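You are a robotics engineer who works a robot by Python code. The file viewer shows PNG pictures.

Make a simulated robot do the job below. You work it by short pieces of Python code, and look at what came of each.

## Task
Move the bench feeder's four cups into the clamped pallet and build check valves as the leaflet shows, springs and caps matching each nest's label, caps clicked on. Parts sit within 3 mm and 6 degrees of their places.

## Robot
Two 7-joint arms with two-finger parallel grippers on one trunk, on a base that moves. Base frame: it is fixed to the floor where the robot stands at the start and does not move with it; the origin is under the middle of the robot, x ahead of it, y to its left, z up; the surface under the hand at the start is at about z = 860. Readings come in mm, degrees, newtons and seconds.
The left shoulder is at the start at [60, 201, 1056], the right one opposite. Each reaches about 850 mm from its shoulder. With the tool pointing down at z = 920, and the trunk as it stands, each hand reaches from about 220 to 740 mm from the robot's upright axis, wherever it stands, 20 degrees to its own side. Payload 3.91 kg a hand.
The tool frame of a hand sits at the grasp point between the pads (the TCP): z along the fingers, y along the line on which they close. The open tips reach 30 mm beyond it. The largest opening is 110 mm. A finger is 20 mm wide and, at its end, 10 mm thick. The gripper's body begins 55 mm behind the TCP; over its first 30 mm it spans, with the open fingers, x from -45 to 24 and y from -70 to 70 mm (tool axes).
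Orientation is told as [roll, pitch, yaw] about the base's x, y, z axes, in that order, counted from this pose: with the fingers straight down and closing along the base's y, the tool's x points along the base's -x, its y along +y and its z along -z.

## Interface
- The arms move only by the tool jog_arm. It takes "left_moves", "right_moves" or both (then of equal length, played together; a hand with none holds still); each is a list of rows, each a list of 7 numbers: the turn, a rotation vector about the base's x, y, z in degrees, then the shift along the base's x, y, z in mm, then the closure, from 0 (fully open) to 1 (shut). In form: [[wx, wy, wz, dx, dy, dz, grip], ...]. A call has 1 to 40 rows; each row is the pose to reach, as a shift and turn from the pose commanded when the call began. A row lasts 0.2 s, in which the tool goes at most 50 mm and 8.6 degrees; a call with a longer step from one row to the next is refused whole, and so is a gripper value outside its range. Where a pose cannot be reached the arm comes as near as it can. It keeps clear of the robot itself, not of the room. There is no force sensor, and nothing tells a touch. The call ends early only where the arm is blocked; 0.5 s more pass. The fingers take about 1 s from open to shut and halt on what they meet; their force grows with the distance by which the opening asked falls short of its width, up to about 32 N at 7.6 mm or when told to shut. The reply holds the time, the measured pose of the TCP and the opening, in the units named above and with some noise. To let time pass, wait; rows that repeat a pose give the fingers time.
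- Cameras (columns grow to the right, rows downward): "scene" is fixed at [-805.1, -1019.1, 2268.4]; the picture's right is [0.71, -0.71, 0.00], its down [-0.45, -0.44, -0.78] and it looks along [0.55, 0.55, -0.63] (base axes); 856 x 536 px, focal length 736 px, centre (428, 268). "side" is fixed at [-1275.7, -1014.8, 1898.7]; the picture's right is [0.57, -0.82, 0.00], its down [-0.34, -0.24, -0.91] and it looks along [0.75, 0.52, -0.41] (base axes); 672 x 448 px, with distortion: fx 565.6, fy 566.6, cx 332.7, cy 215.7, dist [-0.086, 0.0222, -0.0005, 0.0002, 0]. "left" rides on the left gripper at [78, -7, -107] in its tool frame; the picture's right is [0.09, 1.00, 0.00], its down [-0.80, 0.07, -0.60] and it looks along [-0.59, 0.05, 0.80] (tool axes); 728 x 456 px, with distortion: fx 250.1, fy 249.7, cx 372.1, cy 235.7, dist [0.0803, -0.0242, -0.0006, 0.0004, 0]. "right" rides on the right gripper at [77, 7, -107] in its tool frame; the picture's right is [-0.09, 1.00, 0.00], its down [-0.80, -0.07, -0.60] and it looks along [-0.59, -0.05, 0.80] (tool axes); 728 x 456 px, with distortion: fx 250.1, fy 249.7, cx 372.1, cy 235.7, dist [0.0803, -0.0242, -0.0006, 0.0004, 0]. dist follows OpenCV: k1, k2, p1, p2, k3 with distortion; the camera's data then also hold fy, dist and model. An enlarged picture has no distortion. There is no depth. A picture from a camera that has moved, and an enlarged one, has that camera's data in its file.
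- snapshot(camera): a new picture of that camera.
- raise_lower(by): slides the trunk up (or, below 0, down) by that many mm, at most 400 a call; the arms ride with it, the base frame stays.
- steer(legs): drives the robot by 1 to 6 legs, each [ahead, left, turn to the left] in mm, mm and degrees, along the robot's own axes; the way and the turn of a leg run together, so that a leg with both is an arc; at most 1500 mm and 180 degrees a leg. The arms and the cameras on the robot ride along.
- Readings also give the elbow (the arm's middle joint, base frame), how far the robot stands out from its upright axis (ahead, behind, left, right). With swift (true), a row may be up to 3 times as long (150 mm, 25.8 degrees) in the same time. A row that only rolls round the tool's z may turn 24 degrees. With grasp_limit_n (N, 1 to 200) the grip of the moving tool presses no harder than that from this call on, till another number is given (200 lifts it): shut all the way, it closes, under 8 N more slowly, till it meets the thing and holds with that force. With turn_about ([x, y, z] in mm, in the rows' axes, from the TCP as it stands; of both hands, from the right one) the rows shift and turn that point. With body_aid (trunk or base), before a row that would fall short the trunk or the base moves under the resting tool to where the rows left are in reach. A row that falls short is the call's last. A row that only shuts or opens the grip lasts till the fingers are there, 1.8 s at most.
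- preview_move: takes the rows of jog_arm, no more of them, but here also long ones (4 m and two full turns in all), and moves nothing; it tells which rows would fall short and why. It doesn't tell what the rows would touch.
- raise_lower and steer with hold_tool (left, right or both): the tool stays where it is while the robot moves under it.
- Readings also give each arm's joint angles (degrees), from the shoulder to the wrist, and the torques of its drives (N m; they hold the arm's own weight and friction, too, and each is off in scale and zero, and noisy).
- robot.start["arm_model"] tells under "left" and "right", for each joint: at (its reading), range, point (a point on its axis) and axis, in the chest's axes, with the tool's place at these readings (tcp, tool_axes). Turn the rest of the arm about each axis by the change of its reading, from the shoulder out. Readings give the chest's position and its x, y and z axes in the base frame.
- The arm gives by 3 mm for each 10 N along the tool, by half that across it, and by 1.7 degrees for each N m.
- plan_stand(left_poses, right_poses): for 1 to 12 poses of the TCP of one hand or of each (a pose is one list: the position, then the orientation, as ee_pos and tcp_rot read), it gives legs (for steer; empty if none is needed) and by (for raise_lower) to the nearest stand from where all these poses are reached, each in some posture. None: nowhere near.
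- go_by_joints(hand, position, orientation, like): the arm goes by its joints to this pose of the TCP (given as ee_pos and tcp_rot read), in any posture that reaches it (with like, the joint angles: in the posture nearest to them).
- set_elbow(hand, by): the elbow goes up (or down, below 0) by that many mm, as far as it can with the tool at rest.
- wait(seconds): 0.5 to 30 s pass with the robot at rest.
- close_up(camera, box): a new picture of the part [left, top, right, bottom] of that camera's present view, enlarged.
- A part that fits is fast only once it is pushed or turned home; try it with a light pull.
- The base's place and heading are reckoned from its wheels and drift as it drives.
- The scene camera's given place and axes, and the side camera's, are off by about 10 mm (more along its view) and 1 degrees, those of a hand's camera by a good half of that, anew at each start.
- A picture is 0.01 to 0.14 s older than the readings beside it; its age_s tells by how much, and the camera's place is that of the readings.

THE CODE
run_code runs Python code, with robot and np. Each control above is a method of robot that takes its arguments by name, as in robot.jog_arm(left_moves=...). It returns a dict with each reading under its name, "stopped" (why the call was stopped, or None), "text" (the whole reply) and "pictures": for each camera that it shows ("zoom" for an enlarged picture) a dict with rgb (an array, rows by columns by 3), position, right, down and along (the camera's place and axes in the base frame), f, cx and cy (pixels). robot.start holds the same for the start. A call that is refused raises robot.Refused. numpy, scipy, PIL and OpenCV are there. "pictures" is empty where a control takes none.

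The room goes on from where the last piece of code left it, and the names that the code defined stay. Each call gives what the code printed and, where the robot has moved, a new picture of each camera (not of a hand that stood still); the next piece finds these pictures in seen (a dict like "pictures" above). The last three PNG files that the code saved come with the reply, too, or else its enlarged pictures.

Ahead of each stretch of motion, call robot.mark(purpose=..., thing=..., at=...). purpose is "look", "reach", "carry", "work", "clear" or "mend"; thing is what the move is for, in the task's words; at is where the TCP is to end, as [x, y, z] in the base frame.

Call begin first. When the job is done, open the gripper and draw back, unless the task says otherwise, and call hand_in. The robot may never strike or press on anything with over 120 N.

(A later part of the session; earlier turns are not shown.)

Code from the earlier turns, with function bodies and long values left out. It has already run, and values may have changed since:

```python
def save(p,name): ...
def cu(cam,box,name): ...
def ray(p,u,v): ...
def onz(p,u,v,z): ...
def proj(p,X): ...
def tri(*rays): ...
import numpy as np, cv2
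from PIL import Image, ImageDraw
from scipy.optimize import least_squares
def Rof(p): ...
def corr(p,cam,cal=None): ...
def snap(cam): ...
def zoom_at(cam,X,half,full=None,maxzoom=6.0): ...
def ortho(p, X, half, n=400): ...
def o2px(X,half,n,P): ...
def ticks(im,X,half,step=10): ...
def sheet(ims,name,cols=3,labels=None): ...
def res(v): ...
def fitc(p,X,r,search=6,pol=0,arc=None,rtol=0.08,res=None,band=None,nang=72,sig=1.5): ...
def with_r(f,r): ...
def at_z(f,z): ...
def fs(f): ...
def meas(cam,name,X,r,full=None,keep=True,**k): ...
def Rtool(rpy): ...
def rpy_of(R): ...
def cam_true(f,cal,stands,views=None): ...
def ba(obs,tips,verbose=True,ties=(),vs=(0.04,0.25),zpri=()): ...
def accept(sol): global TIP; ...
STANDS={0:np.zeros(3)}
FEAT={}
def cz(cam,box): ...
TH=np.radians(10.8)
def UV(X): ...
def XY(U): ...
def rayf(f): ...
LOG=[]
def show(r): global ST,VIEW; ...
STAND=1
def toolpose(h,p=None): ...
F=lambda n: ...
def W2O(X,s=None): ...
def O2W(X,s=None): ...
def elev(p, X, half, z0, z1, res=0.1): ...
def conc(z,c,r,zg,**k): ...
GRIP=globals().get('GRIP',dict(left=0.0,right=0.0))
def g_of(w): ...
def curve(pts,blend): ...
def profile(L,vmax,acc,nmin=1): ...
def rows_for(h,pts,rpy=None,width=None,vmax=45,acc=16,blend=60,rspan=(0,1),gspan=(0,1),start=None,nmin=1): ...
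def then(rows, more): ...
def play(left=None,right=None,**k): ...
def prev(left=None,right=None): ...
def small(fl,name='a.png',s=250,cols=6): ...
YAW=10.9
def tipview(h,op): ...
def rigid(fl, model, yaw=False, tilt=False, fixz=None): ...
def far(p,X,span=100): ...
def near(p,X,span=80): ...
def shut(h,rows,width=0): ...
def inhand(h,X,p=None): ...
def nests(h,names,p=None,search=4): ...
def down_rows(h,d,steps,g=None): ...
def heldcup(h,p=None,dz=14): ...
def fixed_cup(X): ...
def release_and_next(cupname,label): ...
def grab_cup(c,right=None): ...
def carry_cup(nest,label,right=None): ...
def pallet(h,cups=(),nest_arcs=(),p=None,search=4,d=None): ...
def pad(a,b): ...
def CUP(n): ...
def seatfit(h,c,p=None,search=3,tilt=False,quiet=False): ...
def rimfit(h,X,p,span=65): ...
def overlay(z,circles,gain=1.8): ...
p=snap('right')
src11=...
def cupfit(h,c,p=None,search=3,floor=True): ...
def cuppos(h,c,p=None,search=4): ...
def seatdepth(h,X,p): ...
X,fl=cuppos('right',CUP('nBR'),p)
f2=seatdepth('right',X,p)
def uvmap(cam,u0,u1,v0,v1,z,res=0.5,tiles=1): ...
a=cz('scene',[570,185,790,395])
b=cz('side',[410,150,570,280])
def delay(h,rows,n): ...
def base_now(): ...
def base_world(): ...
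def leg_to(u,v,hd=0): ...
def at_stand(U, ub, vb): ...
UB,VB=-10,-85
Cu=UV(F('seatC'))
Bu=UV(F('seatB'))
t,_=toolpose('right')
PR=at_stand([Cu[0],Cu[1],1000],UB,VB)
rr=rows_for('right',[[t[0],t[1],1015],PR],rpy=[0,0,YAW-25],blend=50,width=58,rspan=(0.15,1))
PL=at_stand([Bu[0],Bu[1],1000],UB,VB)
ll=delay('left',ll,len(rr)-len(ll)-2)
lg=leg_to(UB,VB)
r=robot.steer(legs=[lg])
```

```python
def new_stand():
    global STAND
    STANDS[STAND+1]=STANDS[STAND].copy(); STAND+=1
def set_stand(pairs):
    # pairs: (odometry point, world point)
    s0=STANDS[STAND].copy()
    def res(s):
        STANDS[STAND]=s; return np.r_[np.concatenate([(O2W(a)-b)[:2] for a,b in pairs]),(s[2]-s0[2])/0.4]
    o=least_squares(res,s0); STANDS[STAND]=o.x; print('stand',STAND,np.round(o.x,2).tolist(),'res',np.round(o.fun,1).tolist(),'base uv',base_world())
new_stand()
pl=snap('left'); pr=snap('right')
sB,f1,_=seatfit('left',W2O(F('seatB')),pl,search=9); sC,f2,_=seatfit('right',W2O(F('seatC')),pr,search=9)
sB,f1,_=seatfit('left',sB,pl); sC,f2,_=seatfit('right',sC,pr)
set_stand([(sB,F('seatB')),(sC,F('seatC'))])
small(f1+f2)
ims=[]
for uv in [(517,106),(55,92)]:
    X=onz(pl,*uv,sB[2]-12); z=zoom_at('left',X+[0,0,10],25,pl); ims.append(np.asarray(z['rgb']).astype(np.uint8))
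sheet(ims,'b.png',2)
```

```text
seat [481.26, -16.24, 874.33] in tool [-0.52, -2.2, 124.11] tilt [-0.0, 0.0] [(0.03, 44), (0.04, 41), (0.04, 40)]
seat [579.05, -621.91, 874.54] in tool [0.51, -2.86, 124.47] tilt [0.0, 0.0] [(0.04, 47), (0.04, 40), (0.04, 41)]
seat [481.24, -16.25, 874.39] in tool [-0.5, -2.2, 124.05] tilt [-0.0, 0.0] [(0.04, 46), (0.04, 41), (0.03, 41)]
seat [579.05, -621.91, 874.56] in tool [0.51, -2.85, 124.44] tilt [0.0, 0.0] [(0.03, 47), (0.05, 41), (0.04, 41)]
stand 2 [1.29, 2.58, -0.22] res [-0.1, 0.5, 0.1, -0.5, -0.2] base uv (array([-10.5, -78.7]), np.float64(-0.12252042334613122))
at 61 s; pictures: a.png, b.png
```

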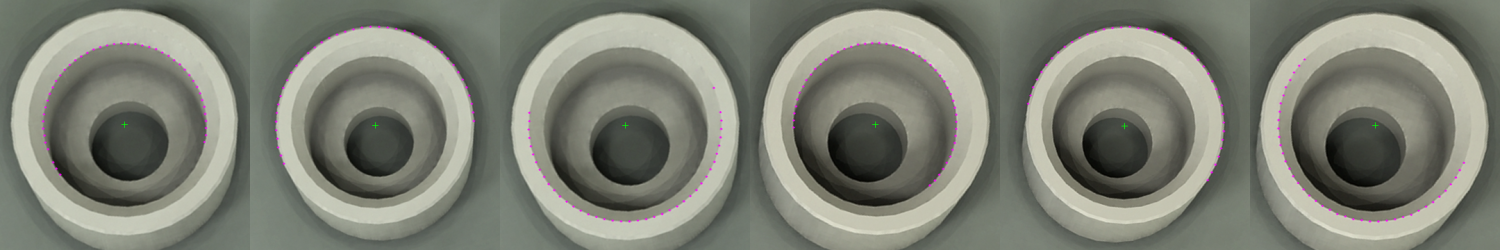

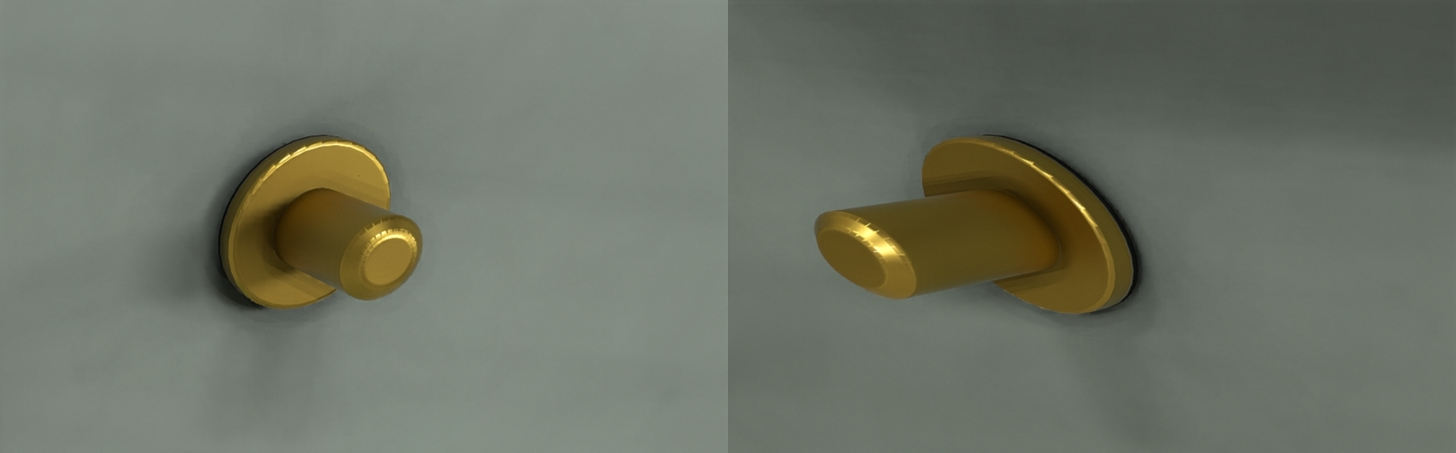

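```python
zt=sB[2]-15.9
v=[]
for uv in [(517,106),(62,92)]:
    X=onz(pl,*uv,zt+5); z=zoom_at('left',X+[0,0,10],25,pl)
    f=fitc(z,[X[0],X[1],zt+5],12.7,pol=(1,0.3,-1.3),search=6,rtol=0.08); print('disc',fs(f)); c=f['C']; v.append(f)
    v.append(conc(z,c,12.2,zt+0.5,search=1.5,rtol=.05,pol=-1,arc=near(pl,c,70)))
    v.append(conc(z,c,5.3,zt+33,search=5,rtol=.1,pol=(1,0.3,-1.3),arc=far(pl,c,100)))
    cc=v[-1]['C']
    v.append(conc(z,c,5.3,zt+5.5,search=1,rtol=.1,pol=0,arc=near(pl,c,70)))
small(v,cols=4)
ll=rows_for('left',[sB+[0,0,50],sB+[0,0,22.5]],vmax=28,acc=9); rr=rows_for('right',[sC+[0,0,50],sC+[0,0,22.5]],vmax=28,acc=9); ll,rr=pad(ll,rr)
r=play(left=shut('left',ll),right=shut('right',rr))
for h in('left','right'):
    p=snap(h); t,Rt=toolpose(h,p); seatfit(h,t-[0,0,23],p,tilt=True)
```

```text
disc C=[423.69, 96.22, 863.49] r=12.87 rms=0.06 n=57
  z=859.9 r=13.16 off=0.07 rms=0.04
  z=887.8 r=5.89 off=0.01 rms=0.03
  z=865.5 r=6.80 off=0.72 rms=0.04
disc C=[515.38, -256.79, 863.49] r=12.90 rms=0.07 n=51
  z=858.6 r=12.74 off=0.22 rms=0.09
  z=887.9 r=5.83 off=0.01 rms=0.12
  z=864.8 r=5.53 off=0.47 rms=0.17
t=63.8 stopped=None base [5.0, -82.9, 10.9] chestz 1057.1
  left [479.2, -16.1, 897.4] [0.2, 0.2, 10.4] open 36.5 q [-20.8, 53.5, 11.4, 85.8, -32.7, 56.3, 50.2]
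  right [577.8, -623.6, 897.9] [0.0, 0.2, -14.0] open 36.3 q [38.4, 47.9, -14.0, 49.1, -3.4, 69.2, -21.1]
seat [481.12, -14.72, 874.34] in tool [-0.4, 0.01, 22.57] tilt [0.1, -0.3] [(0.04, 41), (0.05, 34), (0.04, 26), (0.04, 29)]
seat [576.73, -622.66, 875.18] in tool [0.39, -0.15, 22.13] tilt [-0.2, -0.1] [(0.04, 46), (0.06, 36), (0.03, 32), (0.02, 37)]
at 64 s; pictures: scene, right, left, side, a.png
```

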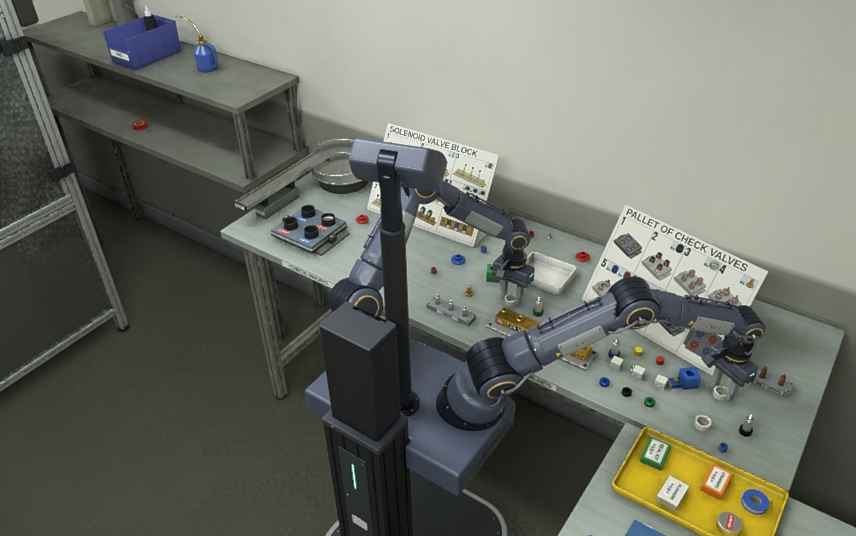

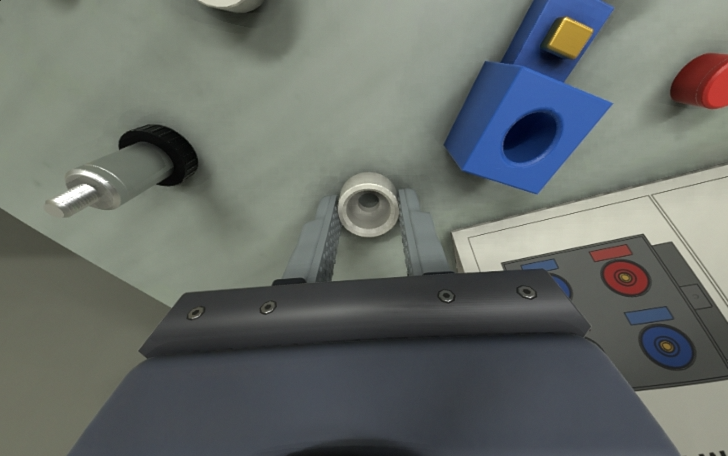

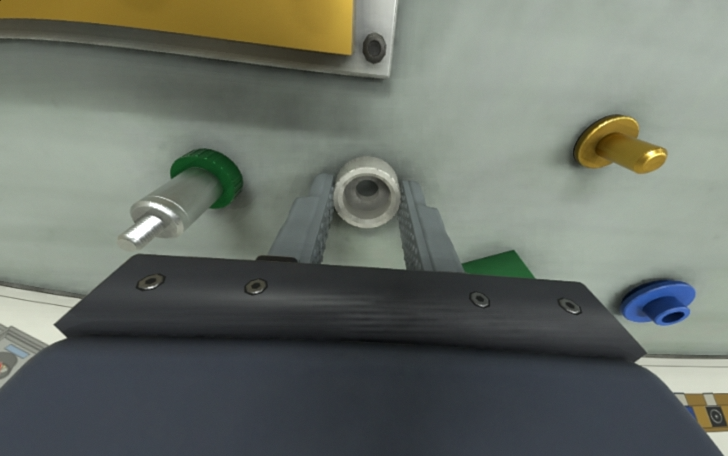

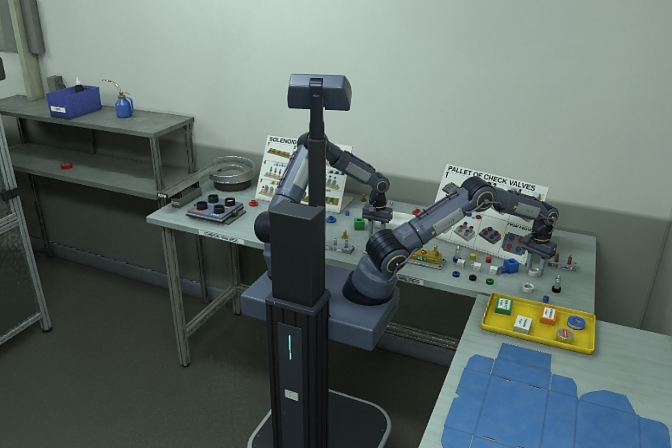

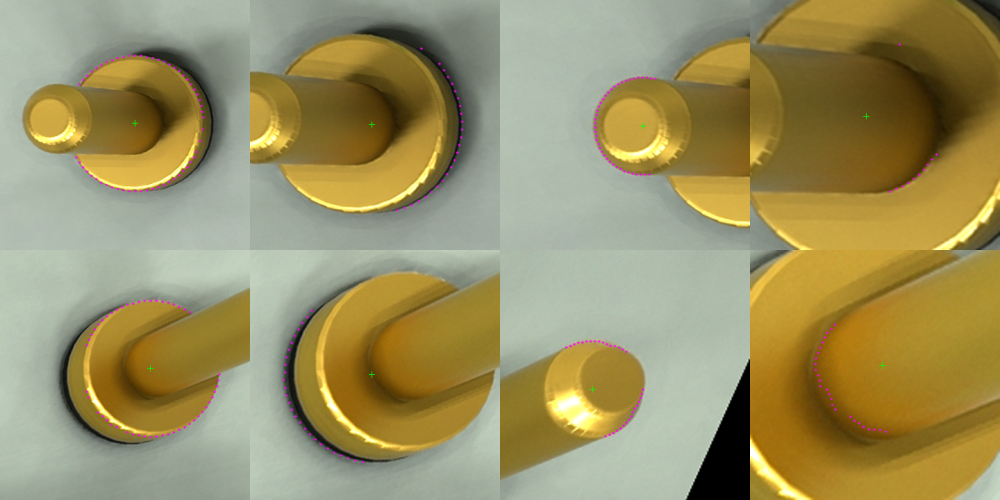

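```python
def CUPW(n): return F(n)+[0,0,24.3]
UB,VB=-10,305
t,_=toolpose('left'); U=UV(CUPW('nBL')); PL=at_stand([U[0],U[1],1000],UB,VB)
ll=rows_for('left',[[t[0],t[1],1005],PL],rpy=[0,0,YAW],blend=45)
t,_=toolpose('right'); PR=at_stand([366,370,1000],UB,VB)
rr=rows_for('right',[[t[0],t[1],1005],PR],rpy=[0,0,YAW],blend=45,rspan=(0.2,1))
prev(left=ll,right=rr)
robot.mark(purpose='carry',thing='second and third seats to the pallet',at=(CUPW('nBL')+[0,0,34]).tolist())
play(left=ll,right=rr)
r=robot.steer(legs=[leg_to(UB,VB)]); show(r); new_stand()
p=snap('left'); t,Rt=toolpose('left',p); s,f2,_=seatfit('left',t-[0,0,23],p,tilt=True)
X,fl=cuppos('left',CUP('nBR'),p,search=10); X,fl=cuppos('left',X,p,search=1.5); print(X,CUP('nBR'))
X2,fl2=cuppos('left',CUP('nFR')+X-CUP('nBR'),p,search=3); print(X2,CUP('nFR'))
small(fl+fl2+f2,cols=4)
```

```text
preview: every row is in reach
t=69.2 stopped=None base [5.0, -82.9, 10.9] chestz 1056.0
  left [390.3, 350.1, 1000.6] [0.1, -0.2, 11.0] open 36.5 q [17.7, 21.2, 6.4, 92.0, -24.6, 64.5, -1.5]
  right [361.2, 51.4, 1000.8] [0.1, -0.3, 11.0] open 36.3 q [-39.8, 38.6, 5.9, 95.0, -20.3, 62.3, 56.6]
t=71.6 stopped=None base [-67.9, 294.3, 10.6] chestz 1056.5
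  left [320.5, 729.3, 1001.5] [0.3, -0.3, 10.7] open 36.5 q [17.5, 21.1, 6.4, 92.1, -24.7, 64.5, -1.3]
  right [290.0, 430.9, 1000.2] [0.2, -0.1, 10.9] open 36.3 q [-39.6, 38.5, 5.9, 95.2, -20.3, 62.1, 56.5]
seat [320.55, 729.64, 977.47] in tool [-0.8, 0.05, 23.42] tilt [0.3, -1.0] [(0.04, 45), (0.03, 17), (0.04, 32), (0.04, 32)]
[335.9 644.9 917. ] [332.8 642.7 916.4]
[255.  628.3 914.8] [250.4 626.5 916.4]
at 72 s; pictures: scene, right, left, side, a.png
```

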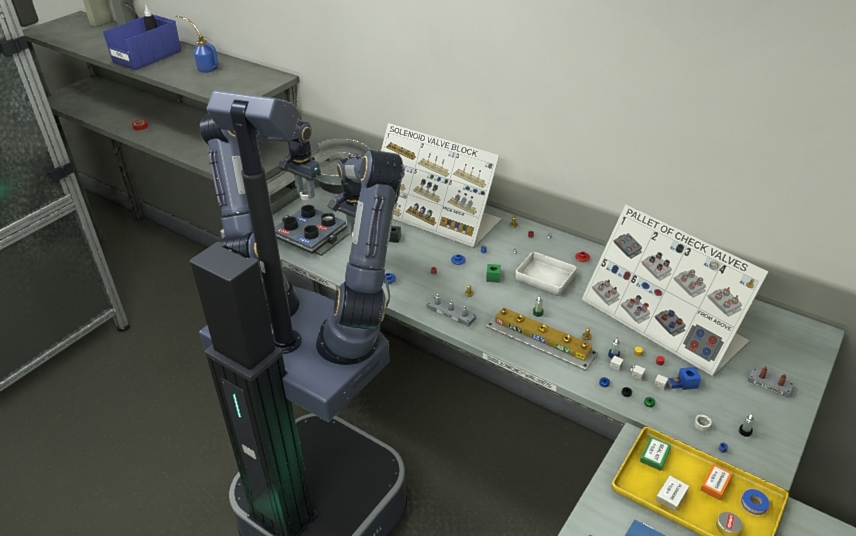

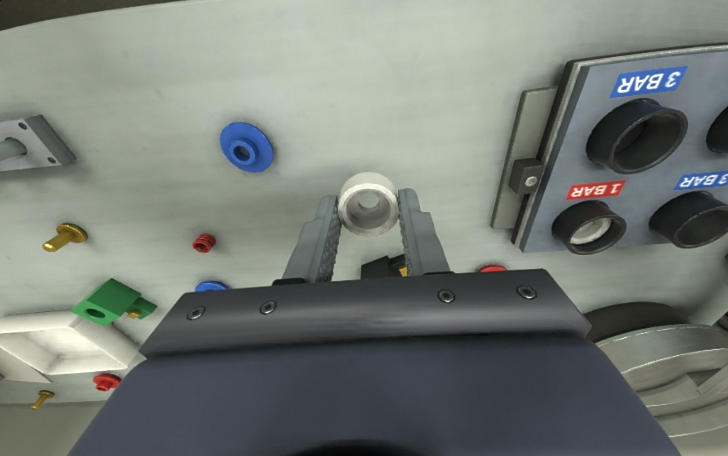

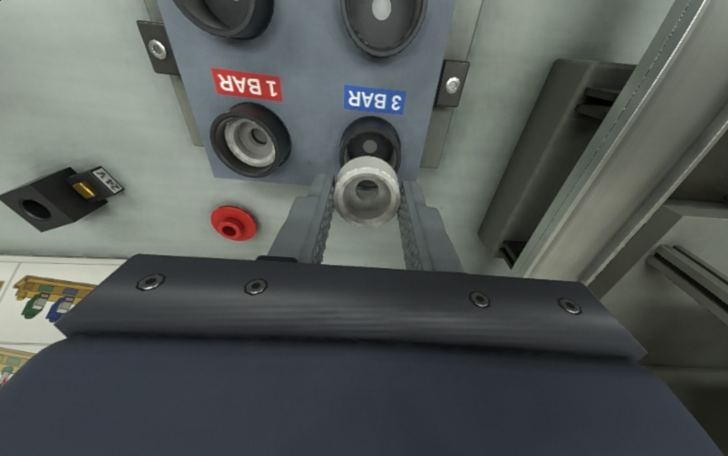

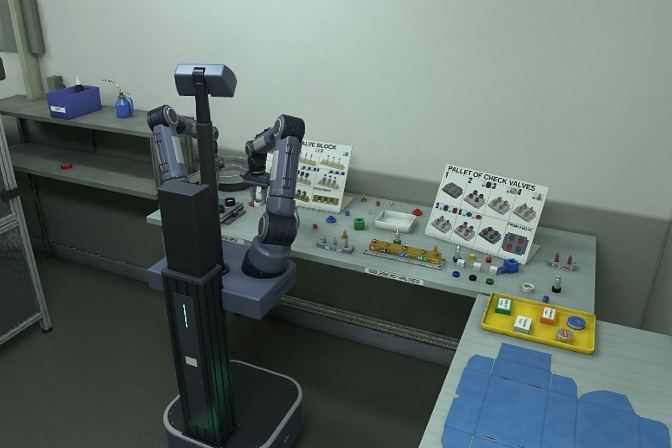

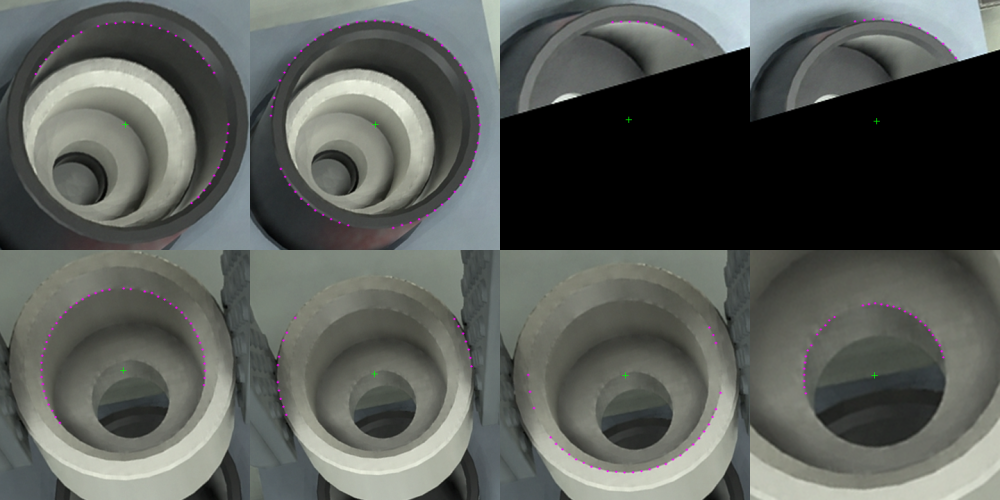

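```python
src12=r'''
def cuppos(h,c,p=None,search=4,quiet=False):
    p=p or snap(h); c=np.array(c,float); z=zoom_at(h,c-[0,0,4],30+max(search-4,0),p)
    f0=fitc(z,c+[0,0,0.9],22.88,pol=-1,search=search,rtol=0.015,arc=far(p,c,120))
    f2=fitc(z,f0['C'],f0['r'],pol=0,search=0.4,rtol=0.005,band=0.35); f2['name']='cup'
    X=with_r(f2,22.88)-[0,0,0.9]
    if not quiet: print('cup',np.round(X,2).tolist(),'rms %.2f n %d'%(f2['rms'],f2['n']))
    return X,[f2]
def rimfit(h,X,p,span=65,search=1.2):
    z=zoom_at(h,X,30,p)
    f1=fitc(z,X+[0,0,0.9],22.88,pol=0,search=search,rtol=0.0,band=0.4,arc=near(p,X,span)); f1['name']='rim out'
    print('rim',fs(f1)); return f1['C']-[0,0,0.9],[f1]
def aim(h,nest,ref,p,span=65,search=4):
    X,fl=cuppos(h,CUP(ref),p,search=search); G=X+CUP(nest)-CUP(ref)
    X2,f3=rimfit(h,G,p,span); print('target by neighbour',np.round(G,2).tolist(),'diff',np.round(X2-G,2).tolist())
    return X2,G,fl+f3
def ins_rows(h,d,last=14,vmax=16):
    # sideways part done on the upper stretch, the last bit straight down
    t,Rt=toolpose(h); d=np.array(d,float); up=-d[2]; n=len(profile(up,vmax,5)); fr=profile(up,vmax,5)
    # slow the last stretch
    zs=[]; z=0; v=3
    rem=up; back=[0]; v=2.0
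    while back[-1]<up: back.append(back[-1]+v); v=min(v+1.2 if back[-1]<last else v+4,vmax)
    back=np.array(back); back=back/back[-1]*up; zs=up-back[::-1][1:]
    if zs[0]>7: zs=np.r_[zs[0]*0.4,zs]
    return [[0,0,0,*map(float,d[:2]*min(1,z/max(up-last,1e-3))),float(-z),GRIP[h]] for z in zs]
'''
exec(src12)
X,G,fl=aim('left','nBL','nBR',p,span=110,search=6)
set_stand([(X,CUPW('nBL'))])
sh=inhand('left',s,p); d=np.r_[(X-s)[:2],X[2]+0.9+2.8+30-t[2]]; print(d)
rows=ins_rows('left',d); print(np.round(rows,1)[:,3:6].tolist())
small(fl)
```

```text
cup [336.12, 644.74, 916.49] rms 0.05 n 61
rim C=[319.87, 731.62, 917.41] r=22.88 rms=0.05 n=32
target by neighbour [319.05, 731.15, 916.51] diff [0.83, 0.48, 0.0]
stand 3 [-2.89, 0.08, -0.22] res [-0.0, 0.0, 0.0] base uv (array([-14.5, 303.9]), np.float64(-0.42252042334613193))
[ -0.7   2.  -50.7]
[[-0.1, 0.3, -6.0], [-0.3, 0.8, -14.9], [-0.5, 1.5, -27.6], [-0.7, 2.0, -36.5], [-0.7, 2.0, -41.7], [-0.7, 2.0, -45.8], [-0.7, 2.0, -48.8], [-0.7, 2.0, -50.7]]
at 72 s; pictures: a.png
```

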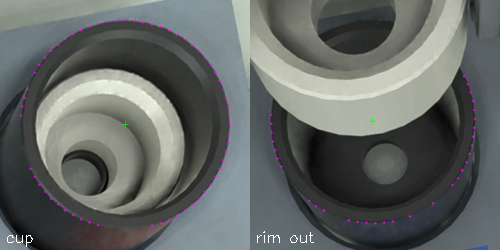

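```python
d[0]-=0.3
r=play(left=ins_rows('left',d))
p=snap('left'); t,Rt=toolpose('left',p); s,f2,_=seatfit('left',t-[0,0,23.4],p,tilt=True)
X,G,fl=aim('left','nBL','nBR',p,span=55); print('seat-cup',s-X,'cup in tool',inhand('left',X,p),r['left_joint torques'],LOG[-2]['left_joint torques'])
assert (s-X)[2]<12
robot.mark(purpose='clear',thing='second seat in its cup',at=t.tolist())
r=play(left=[[0,0,0,0,0,0,g_of(56)]])
p=snap('left'); X,fl=cuppos('left',CUP('nBL'),p); print('cup in tool',inhand('left',X,p)); f2=seatdepth('left',X,p); small(fl+f2)
```

```text
t=73.4 stopped=None base [-67.9, 294.1, 10.6] chestz 1056.9
  left [318.3, 732.6, 951.1] [0.0, -0.2, 10.8] open 36.5 q [19.0, 25.3, 4.9, 95.4, -26.1, 56.6, -0.6]
  right [290.6, 433.0, 1000.5] [0.1, -0.1, 11.0] open 36.3 q [-39.7, 38.6, 5.9, 95.0, -20.3, 62.3, 56.5]
seat [319.07, 732.14, 927.05] in tool [-0.48, 0.02, 22.68] tilt [0.2, -0.7] [(0.04, 39), (0.09, 40), (0.03, 33), (0.05, 28)]
cup [336.4, 644.36, 916.27] rms 0.06 n 61
rim C=[319.57, 731.82, 917.19] r=22.88 rms=0.14 n=14
target by neighbour [319.33, 730.76, 916.29] diff [0.24, 1.06, 0.0]
seat-cup [-0.5  0.3 10.8] cup in tool [-0.9 -0.4 33.4] [-3.52, -12.57, 2.38, -4.02, -0.02, -0.12, 0.02] [-2.43, -11.62, 2.24, -5.54, 0.04, -0.03, -0.03]
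t=74.4 stopped=None base [-67.9, 294.2, 10.6] chestz 1056.9
  left [318.3, 733.0, 951.0] [0.0, -0.2, 10.8] open 56.4 q [19.0, 25.4, 4.9, 95.3, -26.1, 56.7, -0.7]
  right [290.6, 433.0, 1000.5] [0.1, -0.1, 11.0] open 36.3 q [-39.7, 38.6, 5.9, 95.0, -20.3, 62.3, 56.5]
cup [319.15, 732.03, 916.09] rms 0.10 n 59
cup in tool [-0.4 -0.4 33.6]
seat top below cup ref: 11.2 (side offset 0.6) r 13.67
at 74 s; pictures: scene, left, side, a.png
```

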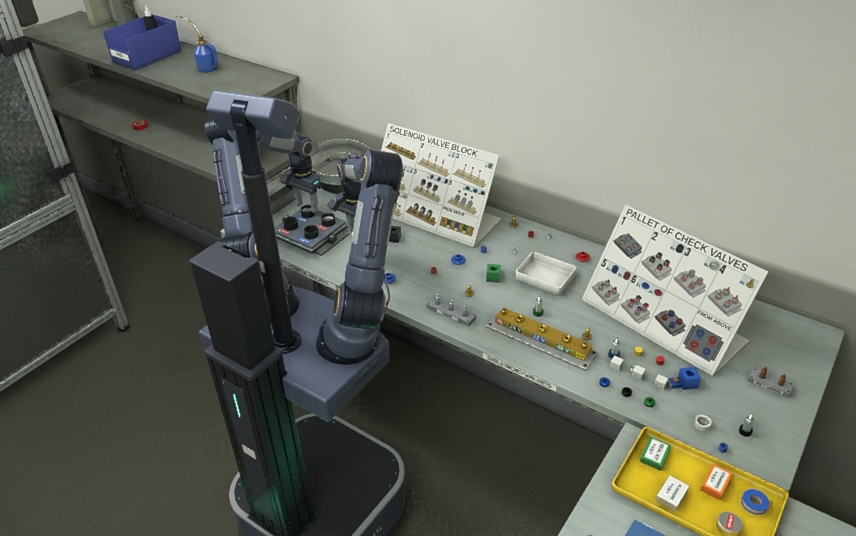

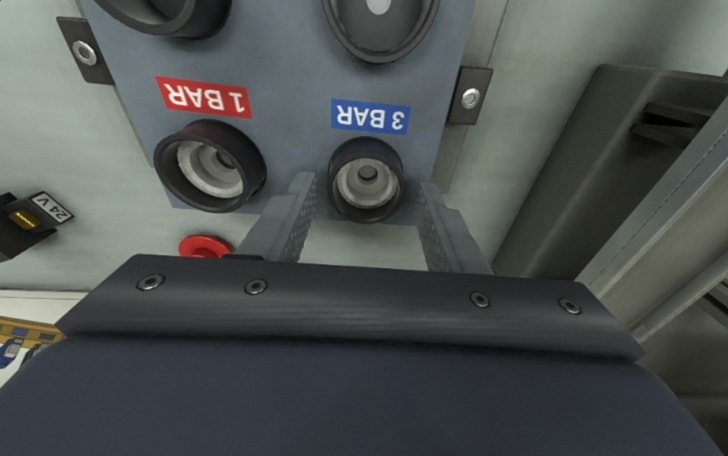

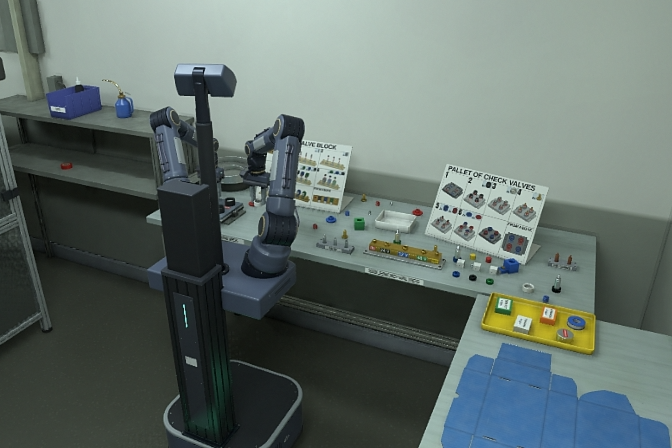

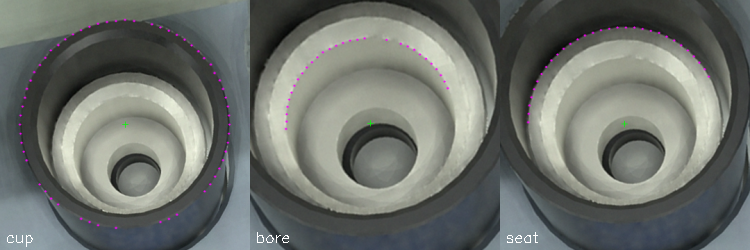

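```python
t,_=toolpose('left'); PK=W2O(XY([410,775,1025]))
ll=rows_for('left',[[t[0],t[1],1025],PK],blend=45)
t,_=toolpose('right'); H=CUP('nFR')+[0,0,0.9+14+38.7]
rr=rows_for('right',[[H[0],H[1],t[2]],H],rpy=[0,0,YAW],blend=30); rr=delay('right',rr,1)
prev(left=ll,right=rr)
robot.mark(purpose='carry',thing='third seat to the front-right cup',at=(H-[0,0,20]).tolist())
play(left=ll,right=rr)
p=snap('right'); t,Rt=toolpose('right',p); s,f2,TT=seatfit('right',t-[0,0,23],p,tilt=True)
X,G,fl=aim('right','nFR','nFL',p,span=65,search=5)
d=np.r_[(X-s)[:2],X[2]+0.9+2.8+30-t[2]]; print(d)
small(fl+f2)
```

```text
preview: every row is in reach
t=76.6 stopped=None base [-67.9, 294.1, 10.6] chestz 1055.7
  left [257.7, 837.9, 1025.3] [0.0, -0.2, 10.8] open 56.4 q [29.6, 17.4, 2.0, 84.9, -19.7, 69.0, -21.9]
  right [253.5, 628.1, 969.4] [0.1, -0.1, 11.0] open 36.3 q [-53.7, 68.2, 6.7, 55.6, -17.9, 74.0, 64.5]
seat [253.05, 628.04, 947.95] in tool [0.37, -0.17, 22.16] tilt [-0.0, -0.5] [(0.03, 41), (0.09, 39), (0.03, 34), (0.04, 20)]
cup [237.41, 713.97, 916.31] rms 0.06 n 58
rim C=[254.53, 627.13, 917.18] r=22.88 rms=0.03 n=16
target by neighbour [254.49, 627.66, 916.28] diff [0.04, -0.54, 0.0]
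[  1.5  -0.9 -20.1]
at 77 s; pictures: scene, right, left, side, a.png
```

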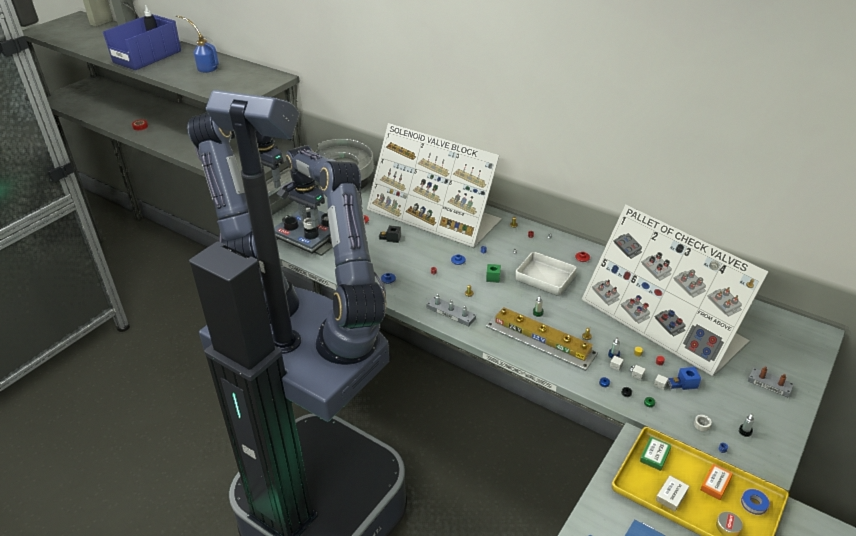

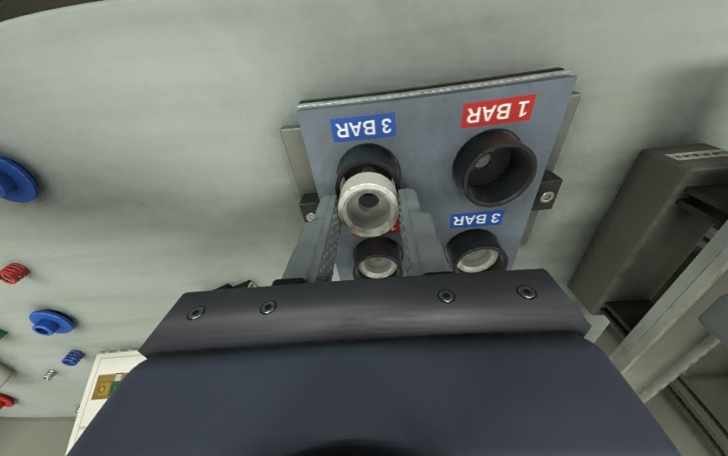

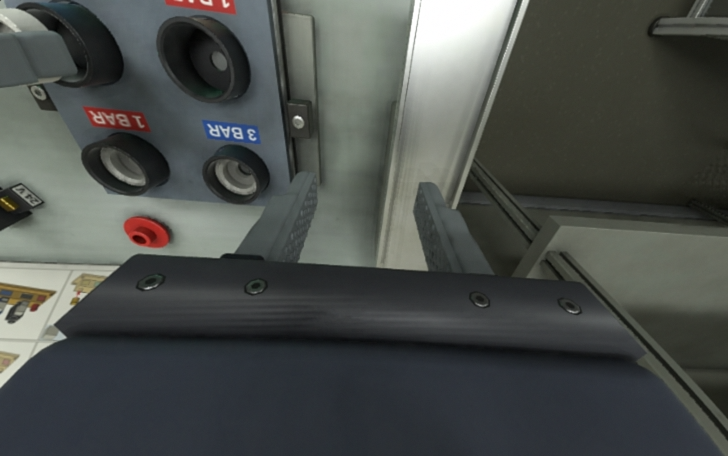

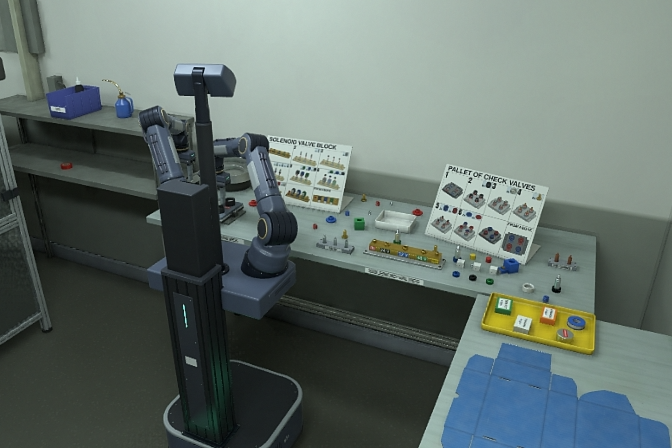

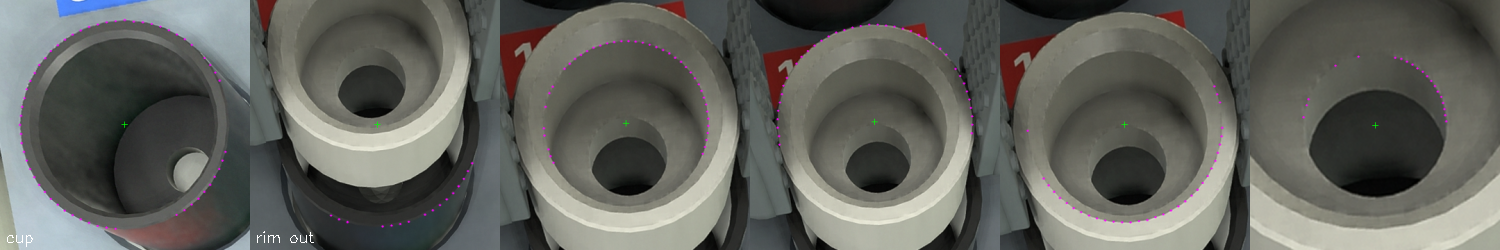

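```python
def seat_in(h,nest,ref,d,label):
    r=play(**{h:ins_rows(h,d,last=9)})
    p=snap(h); t,Rt=toolpose(h,p); s,f2,_=seatfit(h,t-[0,0,22.7],p,tilt=True)
    X,G,fl=aim(h,nest,ref,p,span=55); print('seat-cup',s-X,'cup in tool',inhand(h,X,p))
    assert (s-X)[2]<12.5
    robot.mark(purpose='clear',thing=label,at=t.tolist())
    r=play(**{h:[[0,0,0,0,0,0,g_of(56)]]})
    p=snap(h); X,fl=cuppos(h,CUP(nest),p); print('cup in tool',inhand(h,X,p)); f2=seatdepth(h,X,p); small(fl+f2)
d[2]-=0.8
seat_in('right','nFR','nFL',d,'third seat in its cup')
```

```text
t=78.1 stopped=None base [-67.9, 294.2, 10.6] chestz 1055.7
  left [257.7, 837.9, 1025.3] [0.0, -0.2, 10.8] open 56.4 q [29.6, 17.4, 2.0, 84.9, -19.7, 69.0, -21.9]
  right [254.6, 627.5, 951.3] [0.1, -0.2, 11.0] open 36.3 q [-53.2, 69.3, 6.3, 57.3, -18.1, 71.2, 64.6]
seat [256.42, 627.7, 926.35] in tool [0.38, -0.16, 22.16] tilt [0.0, -0.7] [(0.03, 39), (0.07, 38), (0.04, 37), (0.03, 28)]
cup [239.03, 715.04, 914.79] rms 0.05 n 60
rim C=[255.75, 628.2, 915.67] r=22.88 rms=0.03 n=19
target by neighbour [256.11, 628.73, 914.77] diff [-0.36, -0.53, 0.0]
seat-cup [ 0.7 -0.5 11.6] cup in tool [ 1.   0.4 33.7]
t=78.9 stopped=None base [-67.9, 294.2, 10.6] chestz 1055.6
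  left [257.8, 837.9, 1025.1] [0.0, -0.2, 10.8] open 56.4 q [29.6, 17.4, 2.0, 84.9, -19.7, 69.0, -21.9]
  right [255.1, 627.0, 948.7] [0.0, -0.2, 11.0] open 56.3 q [-53.2, 69.5, 6.3, 57.1, -18.1, 71.3, 64.5]
cup [255.19, 627.93, 917.31] rms 0.07 n 65
cup in tool [ 1.4 -0.1 32.7]
seat top below cup ref: 11.1 (side offset 0.0) r 13.66
at 79 s; pictures: scene, right, side, a.png
```

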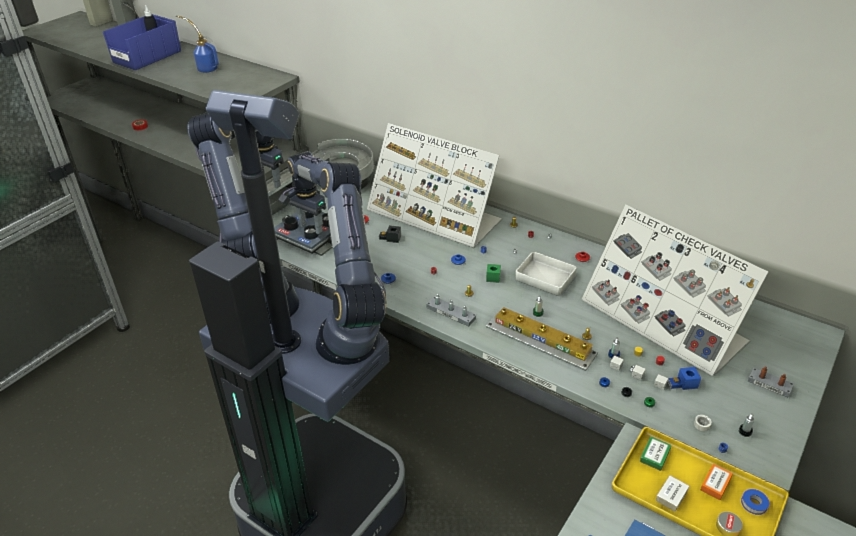

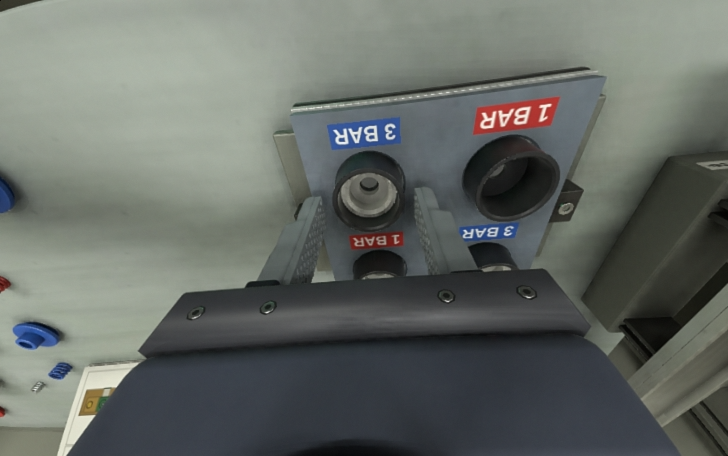

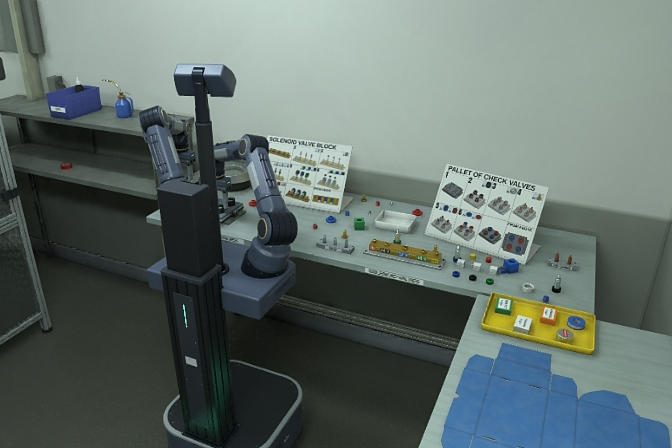

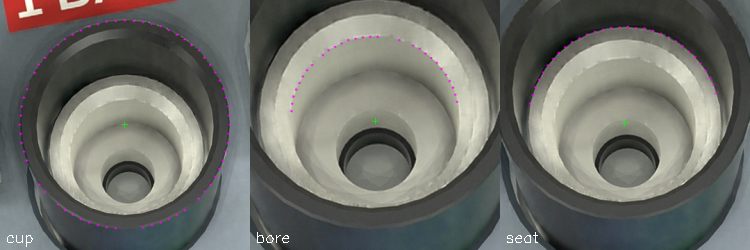

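```python
FEAT['P1']=np.r_[O2W([423.7,96.2,0],2)[:2],863.9,12.9]; FEAT['P2']=np.r_[O2W([515.4,-256.8,0],2)[:2],863.9,12.9]
print(UV(F('P1')),UV(F('P2')))
UB,VB=-10,-140
Du=UV(F('seatD')); Pu=UV(F('P2'))
t,_=toolpose('right'); PR=at_stand([Du[0],Du[1],995],UB,VB)
rr=rows_for('right',[[t[0],t[1],1005],PR],rpy=[0,0,YAW-20],blend=45,width=58,rspan=(0.15,1))
PL=at_stand([Pu[0],Pu[1],995],UB,VB)
ll=rows_for('left',[PL],rpy=[0,0,YAW-10],width=36); ll=delay('left',ll,len(rr)-len(ll))
prev(left=ll,right=rr)
robot.mark(purpose='reach',thing='fourth seat and first poppet',at=(F('seatD')+[0,0,23]).tolist())
play(left=ll,right=rr)
r=robot.steer(legs=[leg_to(UB,VB)]); show(r); new_stand()
pl=snap('left'); pr=snap('right')
sD,f2,_=seatfit('right',W2O(F('seatD')),pr,search=9); sD,f2,_=seatfit('right',sD,pr)
GOLD=(1,0.3,-1.3)
X=W2O(F('P2'))+sD-W2O(F('seatD')); z=zoom_at('left',X+[0,0,10],25,pl)
f=fitc(z,X,12.9,pol=GOLD,search=6,rtol=0.03); print(fs(f),with_r(f,12.9))
small(f2+[f]); save(z,'b.png')
```

```text
[434.7  17.2 863.9] [ 457.2 -346.9  863.9]
preview: every row is in reach
t=83.9 stopped=None base [-67.9, 294.2, 10.6] chestz 1056.1
  left [431.3, 173.4, 994.7] [0.2, -0.2, 0.8] open 41.4 q [-40.4, 68.8, 17.9, 47.3, -30.1, 82.6, 48.0]
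  right [371.6, -206.4, 992.4] [0.1, 0.4, -8.9] open 57.6 q [26.9, 19.4, -27.5, 83.1, -4.0, 63.8, -30.9]
t=86.8 stopped=None base [20.6, -142.9, 10.9] chestz 1055.5
  left [522.2, -262.2, 994.0] [0.3, -0.1, 1.1] open 36.4 q [-40.5, 68.9, 17.9, 47.0, -30.1, 82.9, 48.0]
  right [465.4, -642.7, 993.4] [0.0, 0.4, -8.6] open 57.6 q [27.0, 19.5, -27.5, 83.1, -4.0, 63.8, -31.0]
seat [455.85, -642.15, 875.41] in tool [8.62, -1.57, 117.73] tilt [0.0, 0.0] [(0.04, 46), (0.04, 38), (0.03, 40)]
seat [455.85, -642.16, 875.3] in tool [8.62, -1.58, 117.84] tilt [0.0, 0.0] [(0.03, 45), (0.05, 40), (0.03, 39)]
C=[516.39, -263.4, 863.68] r=12.90 rms=0.04 n=64 [ 516.4 -263.4  863.6]
at 87 s; pictures: scene, right, left, side, a.png, b.png
```

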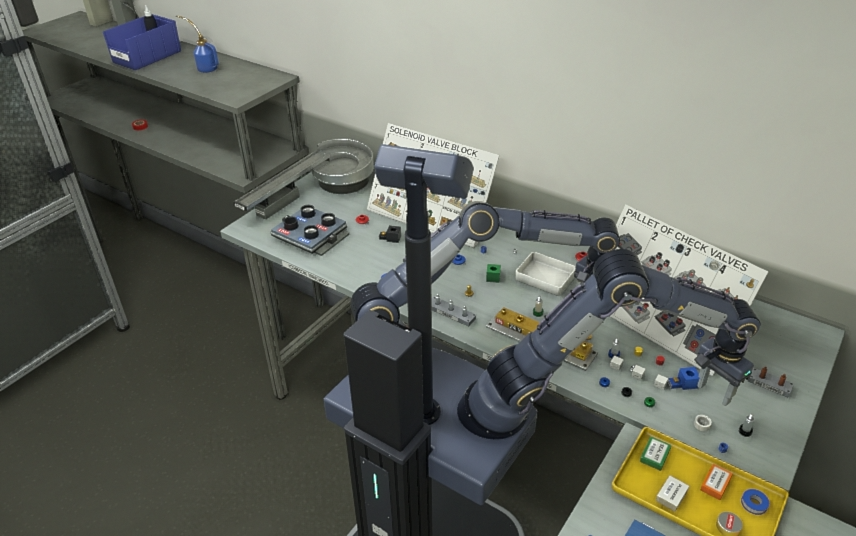

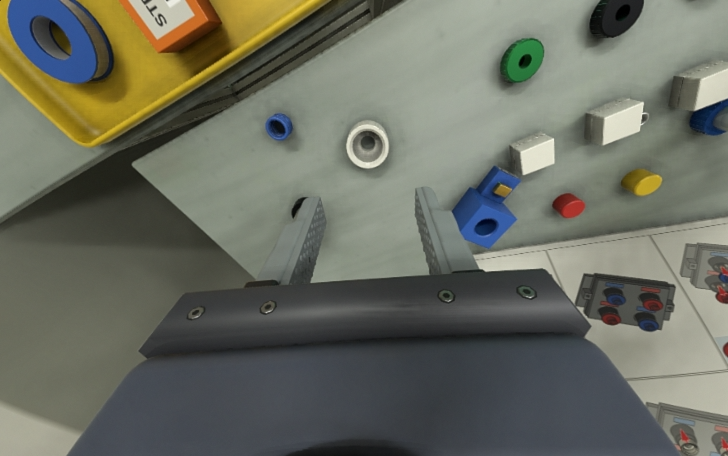

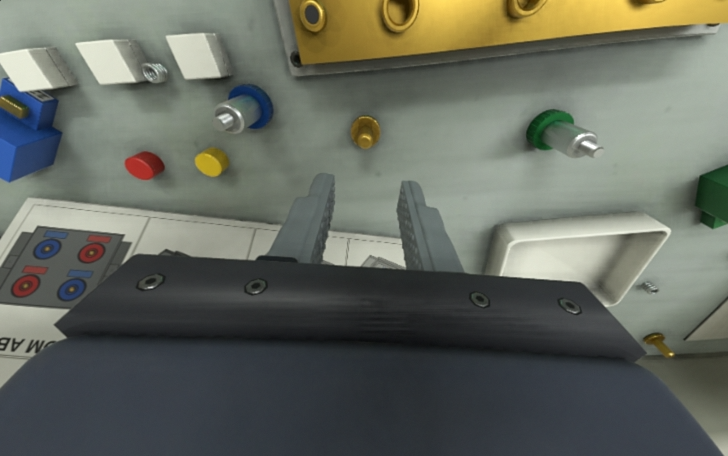

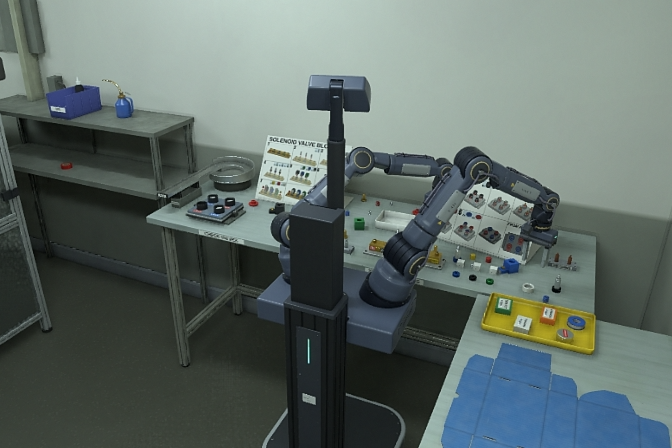

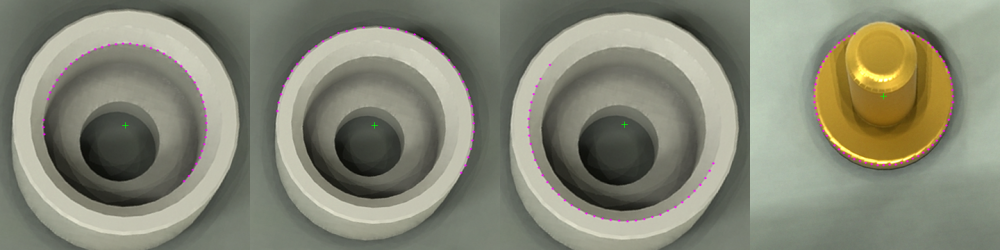

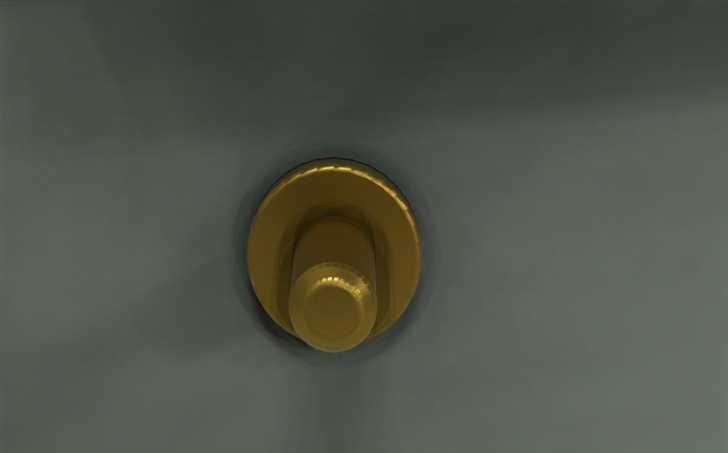

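```python
pp=with_r(f,12.9)
set_stand([(sD,F('seatD')),(pp,F('P2'))])
ll=rows_for('left',[pp+[0,0,70],pp+[0,0,45.5]],vmax=25,acc=8,blend=25); rr=rows_for('right',[sD+[0,0,50],sD+[0,0,23]],vmax=28,acc=9,blend=25); ll,rr=pad(ll,rr)
r=play(left=shut('left',ll),right=shut('right',rr))
p=snap('right'); t,Rt=toolpose('right',p); seatfit('right',t-[0,0,23],p,tilt=True)
p=snap('left'); t,Rt=toolpose('left',p); X=t-[0,0,45.5]; z=zoom_at('left',X+[0,0,12],22,p)
Image.fromarray(overlay(z,[(X,12.9,(255,0,255)),(X+[0,0,24.3],5.9,(0,255,0)),(X-[0,0,5],12.7,(0,255,255))],1.5)).save('a.png')
```

```text
stand 4 [-6.67, 6.24, 0.43] res [-0.5, 0.5, 0.5, -0.5, 1.6] base uv (array([  -8.3, -139.6]), np.float64(0.5275319650276895))
t=90.3 stopped=None base [20.6, -142.8, 10.9] chestz 1055.5
  left [515.6, -260.9, 909.4] [0.3, -0.1, 1.1] open 10.2 q [-38.6, 73.1, 15.7, 55.1, -31.0, 71.0, 50.4]
  right [455.0, -640.6, 897.5] [0.1, 0.6, -8.6] open 36.0 q [32.1, 27.2, -26.1, 90.1, -0.3, 49.1, -34.2]
seat [455.87, -639.77, 875.15] in tool [-0.95, -0.16, 23.56] tilt [-0.2, -0.1] [(0.04, 41), (0.05, 36), (0.03, 28), (0.03, 37)]
at 90 s; pictures: scene, right, left, side, a.png
```

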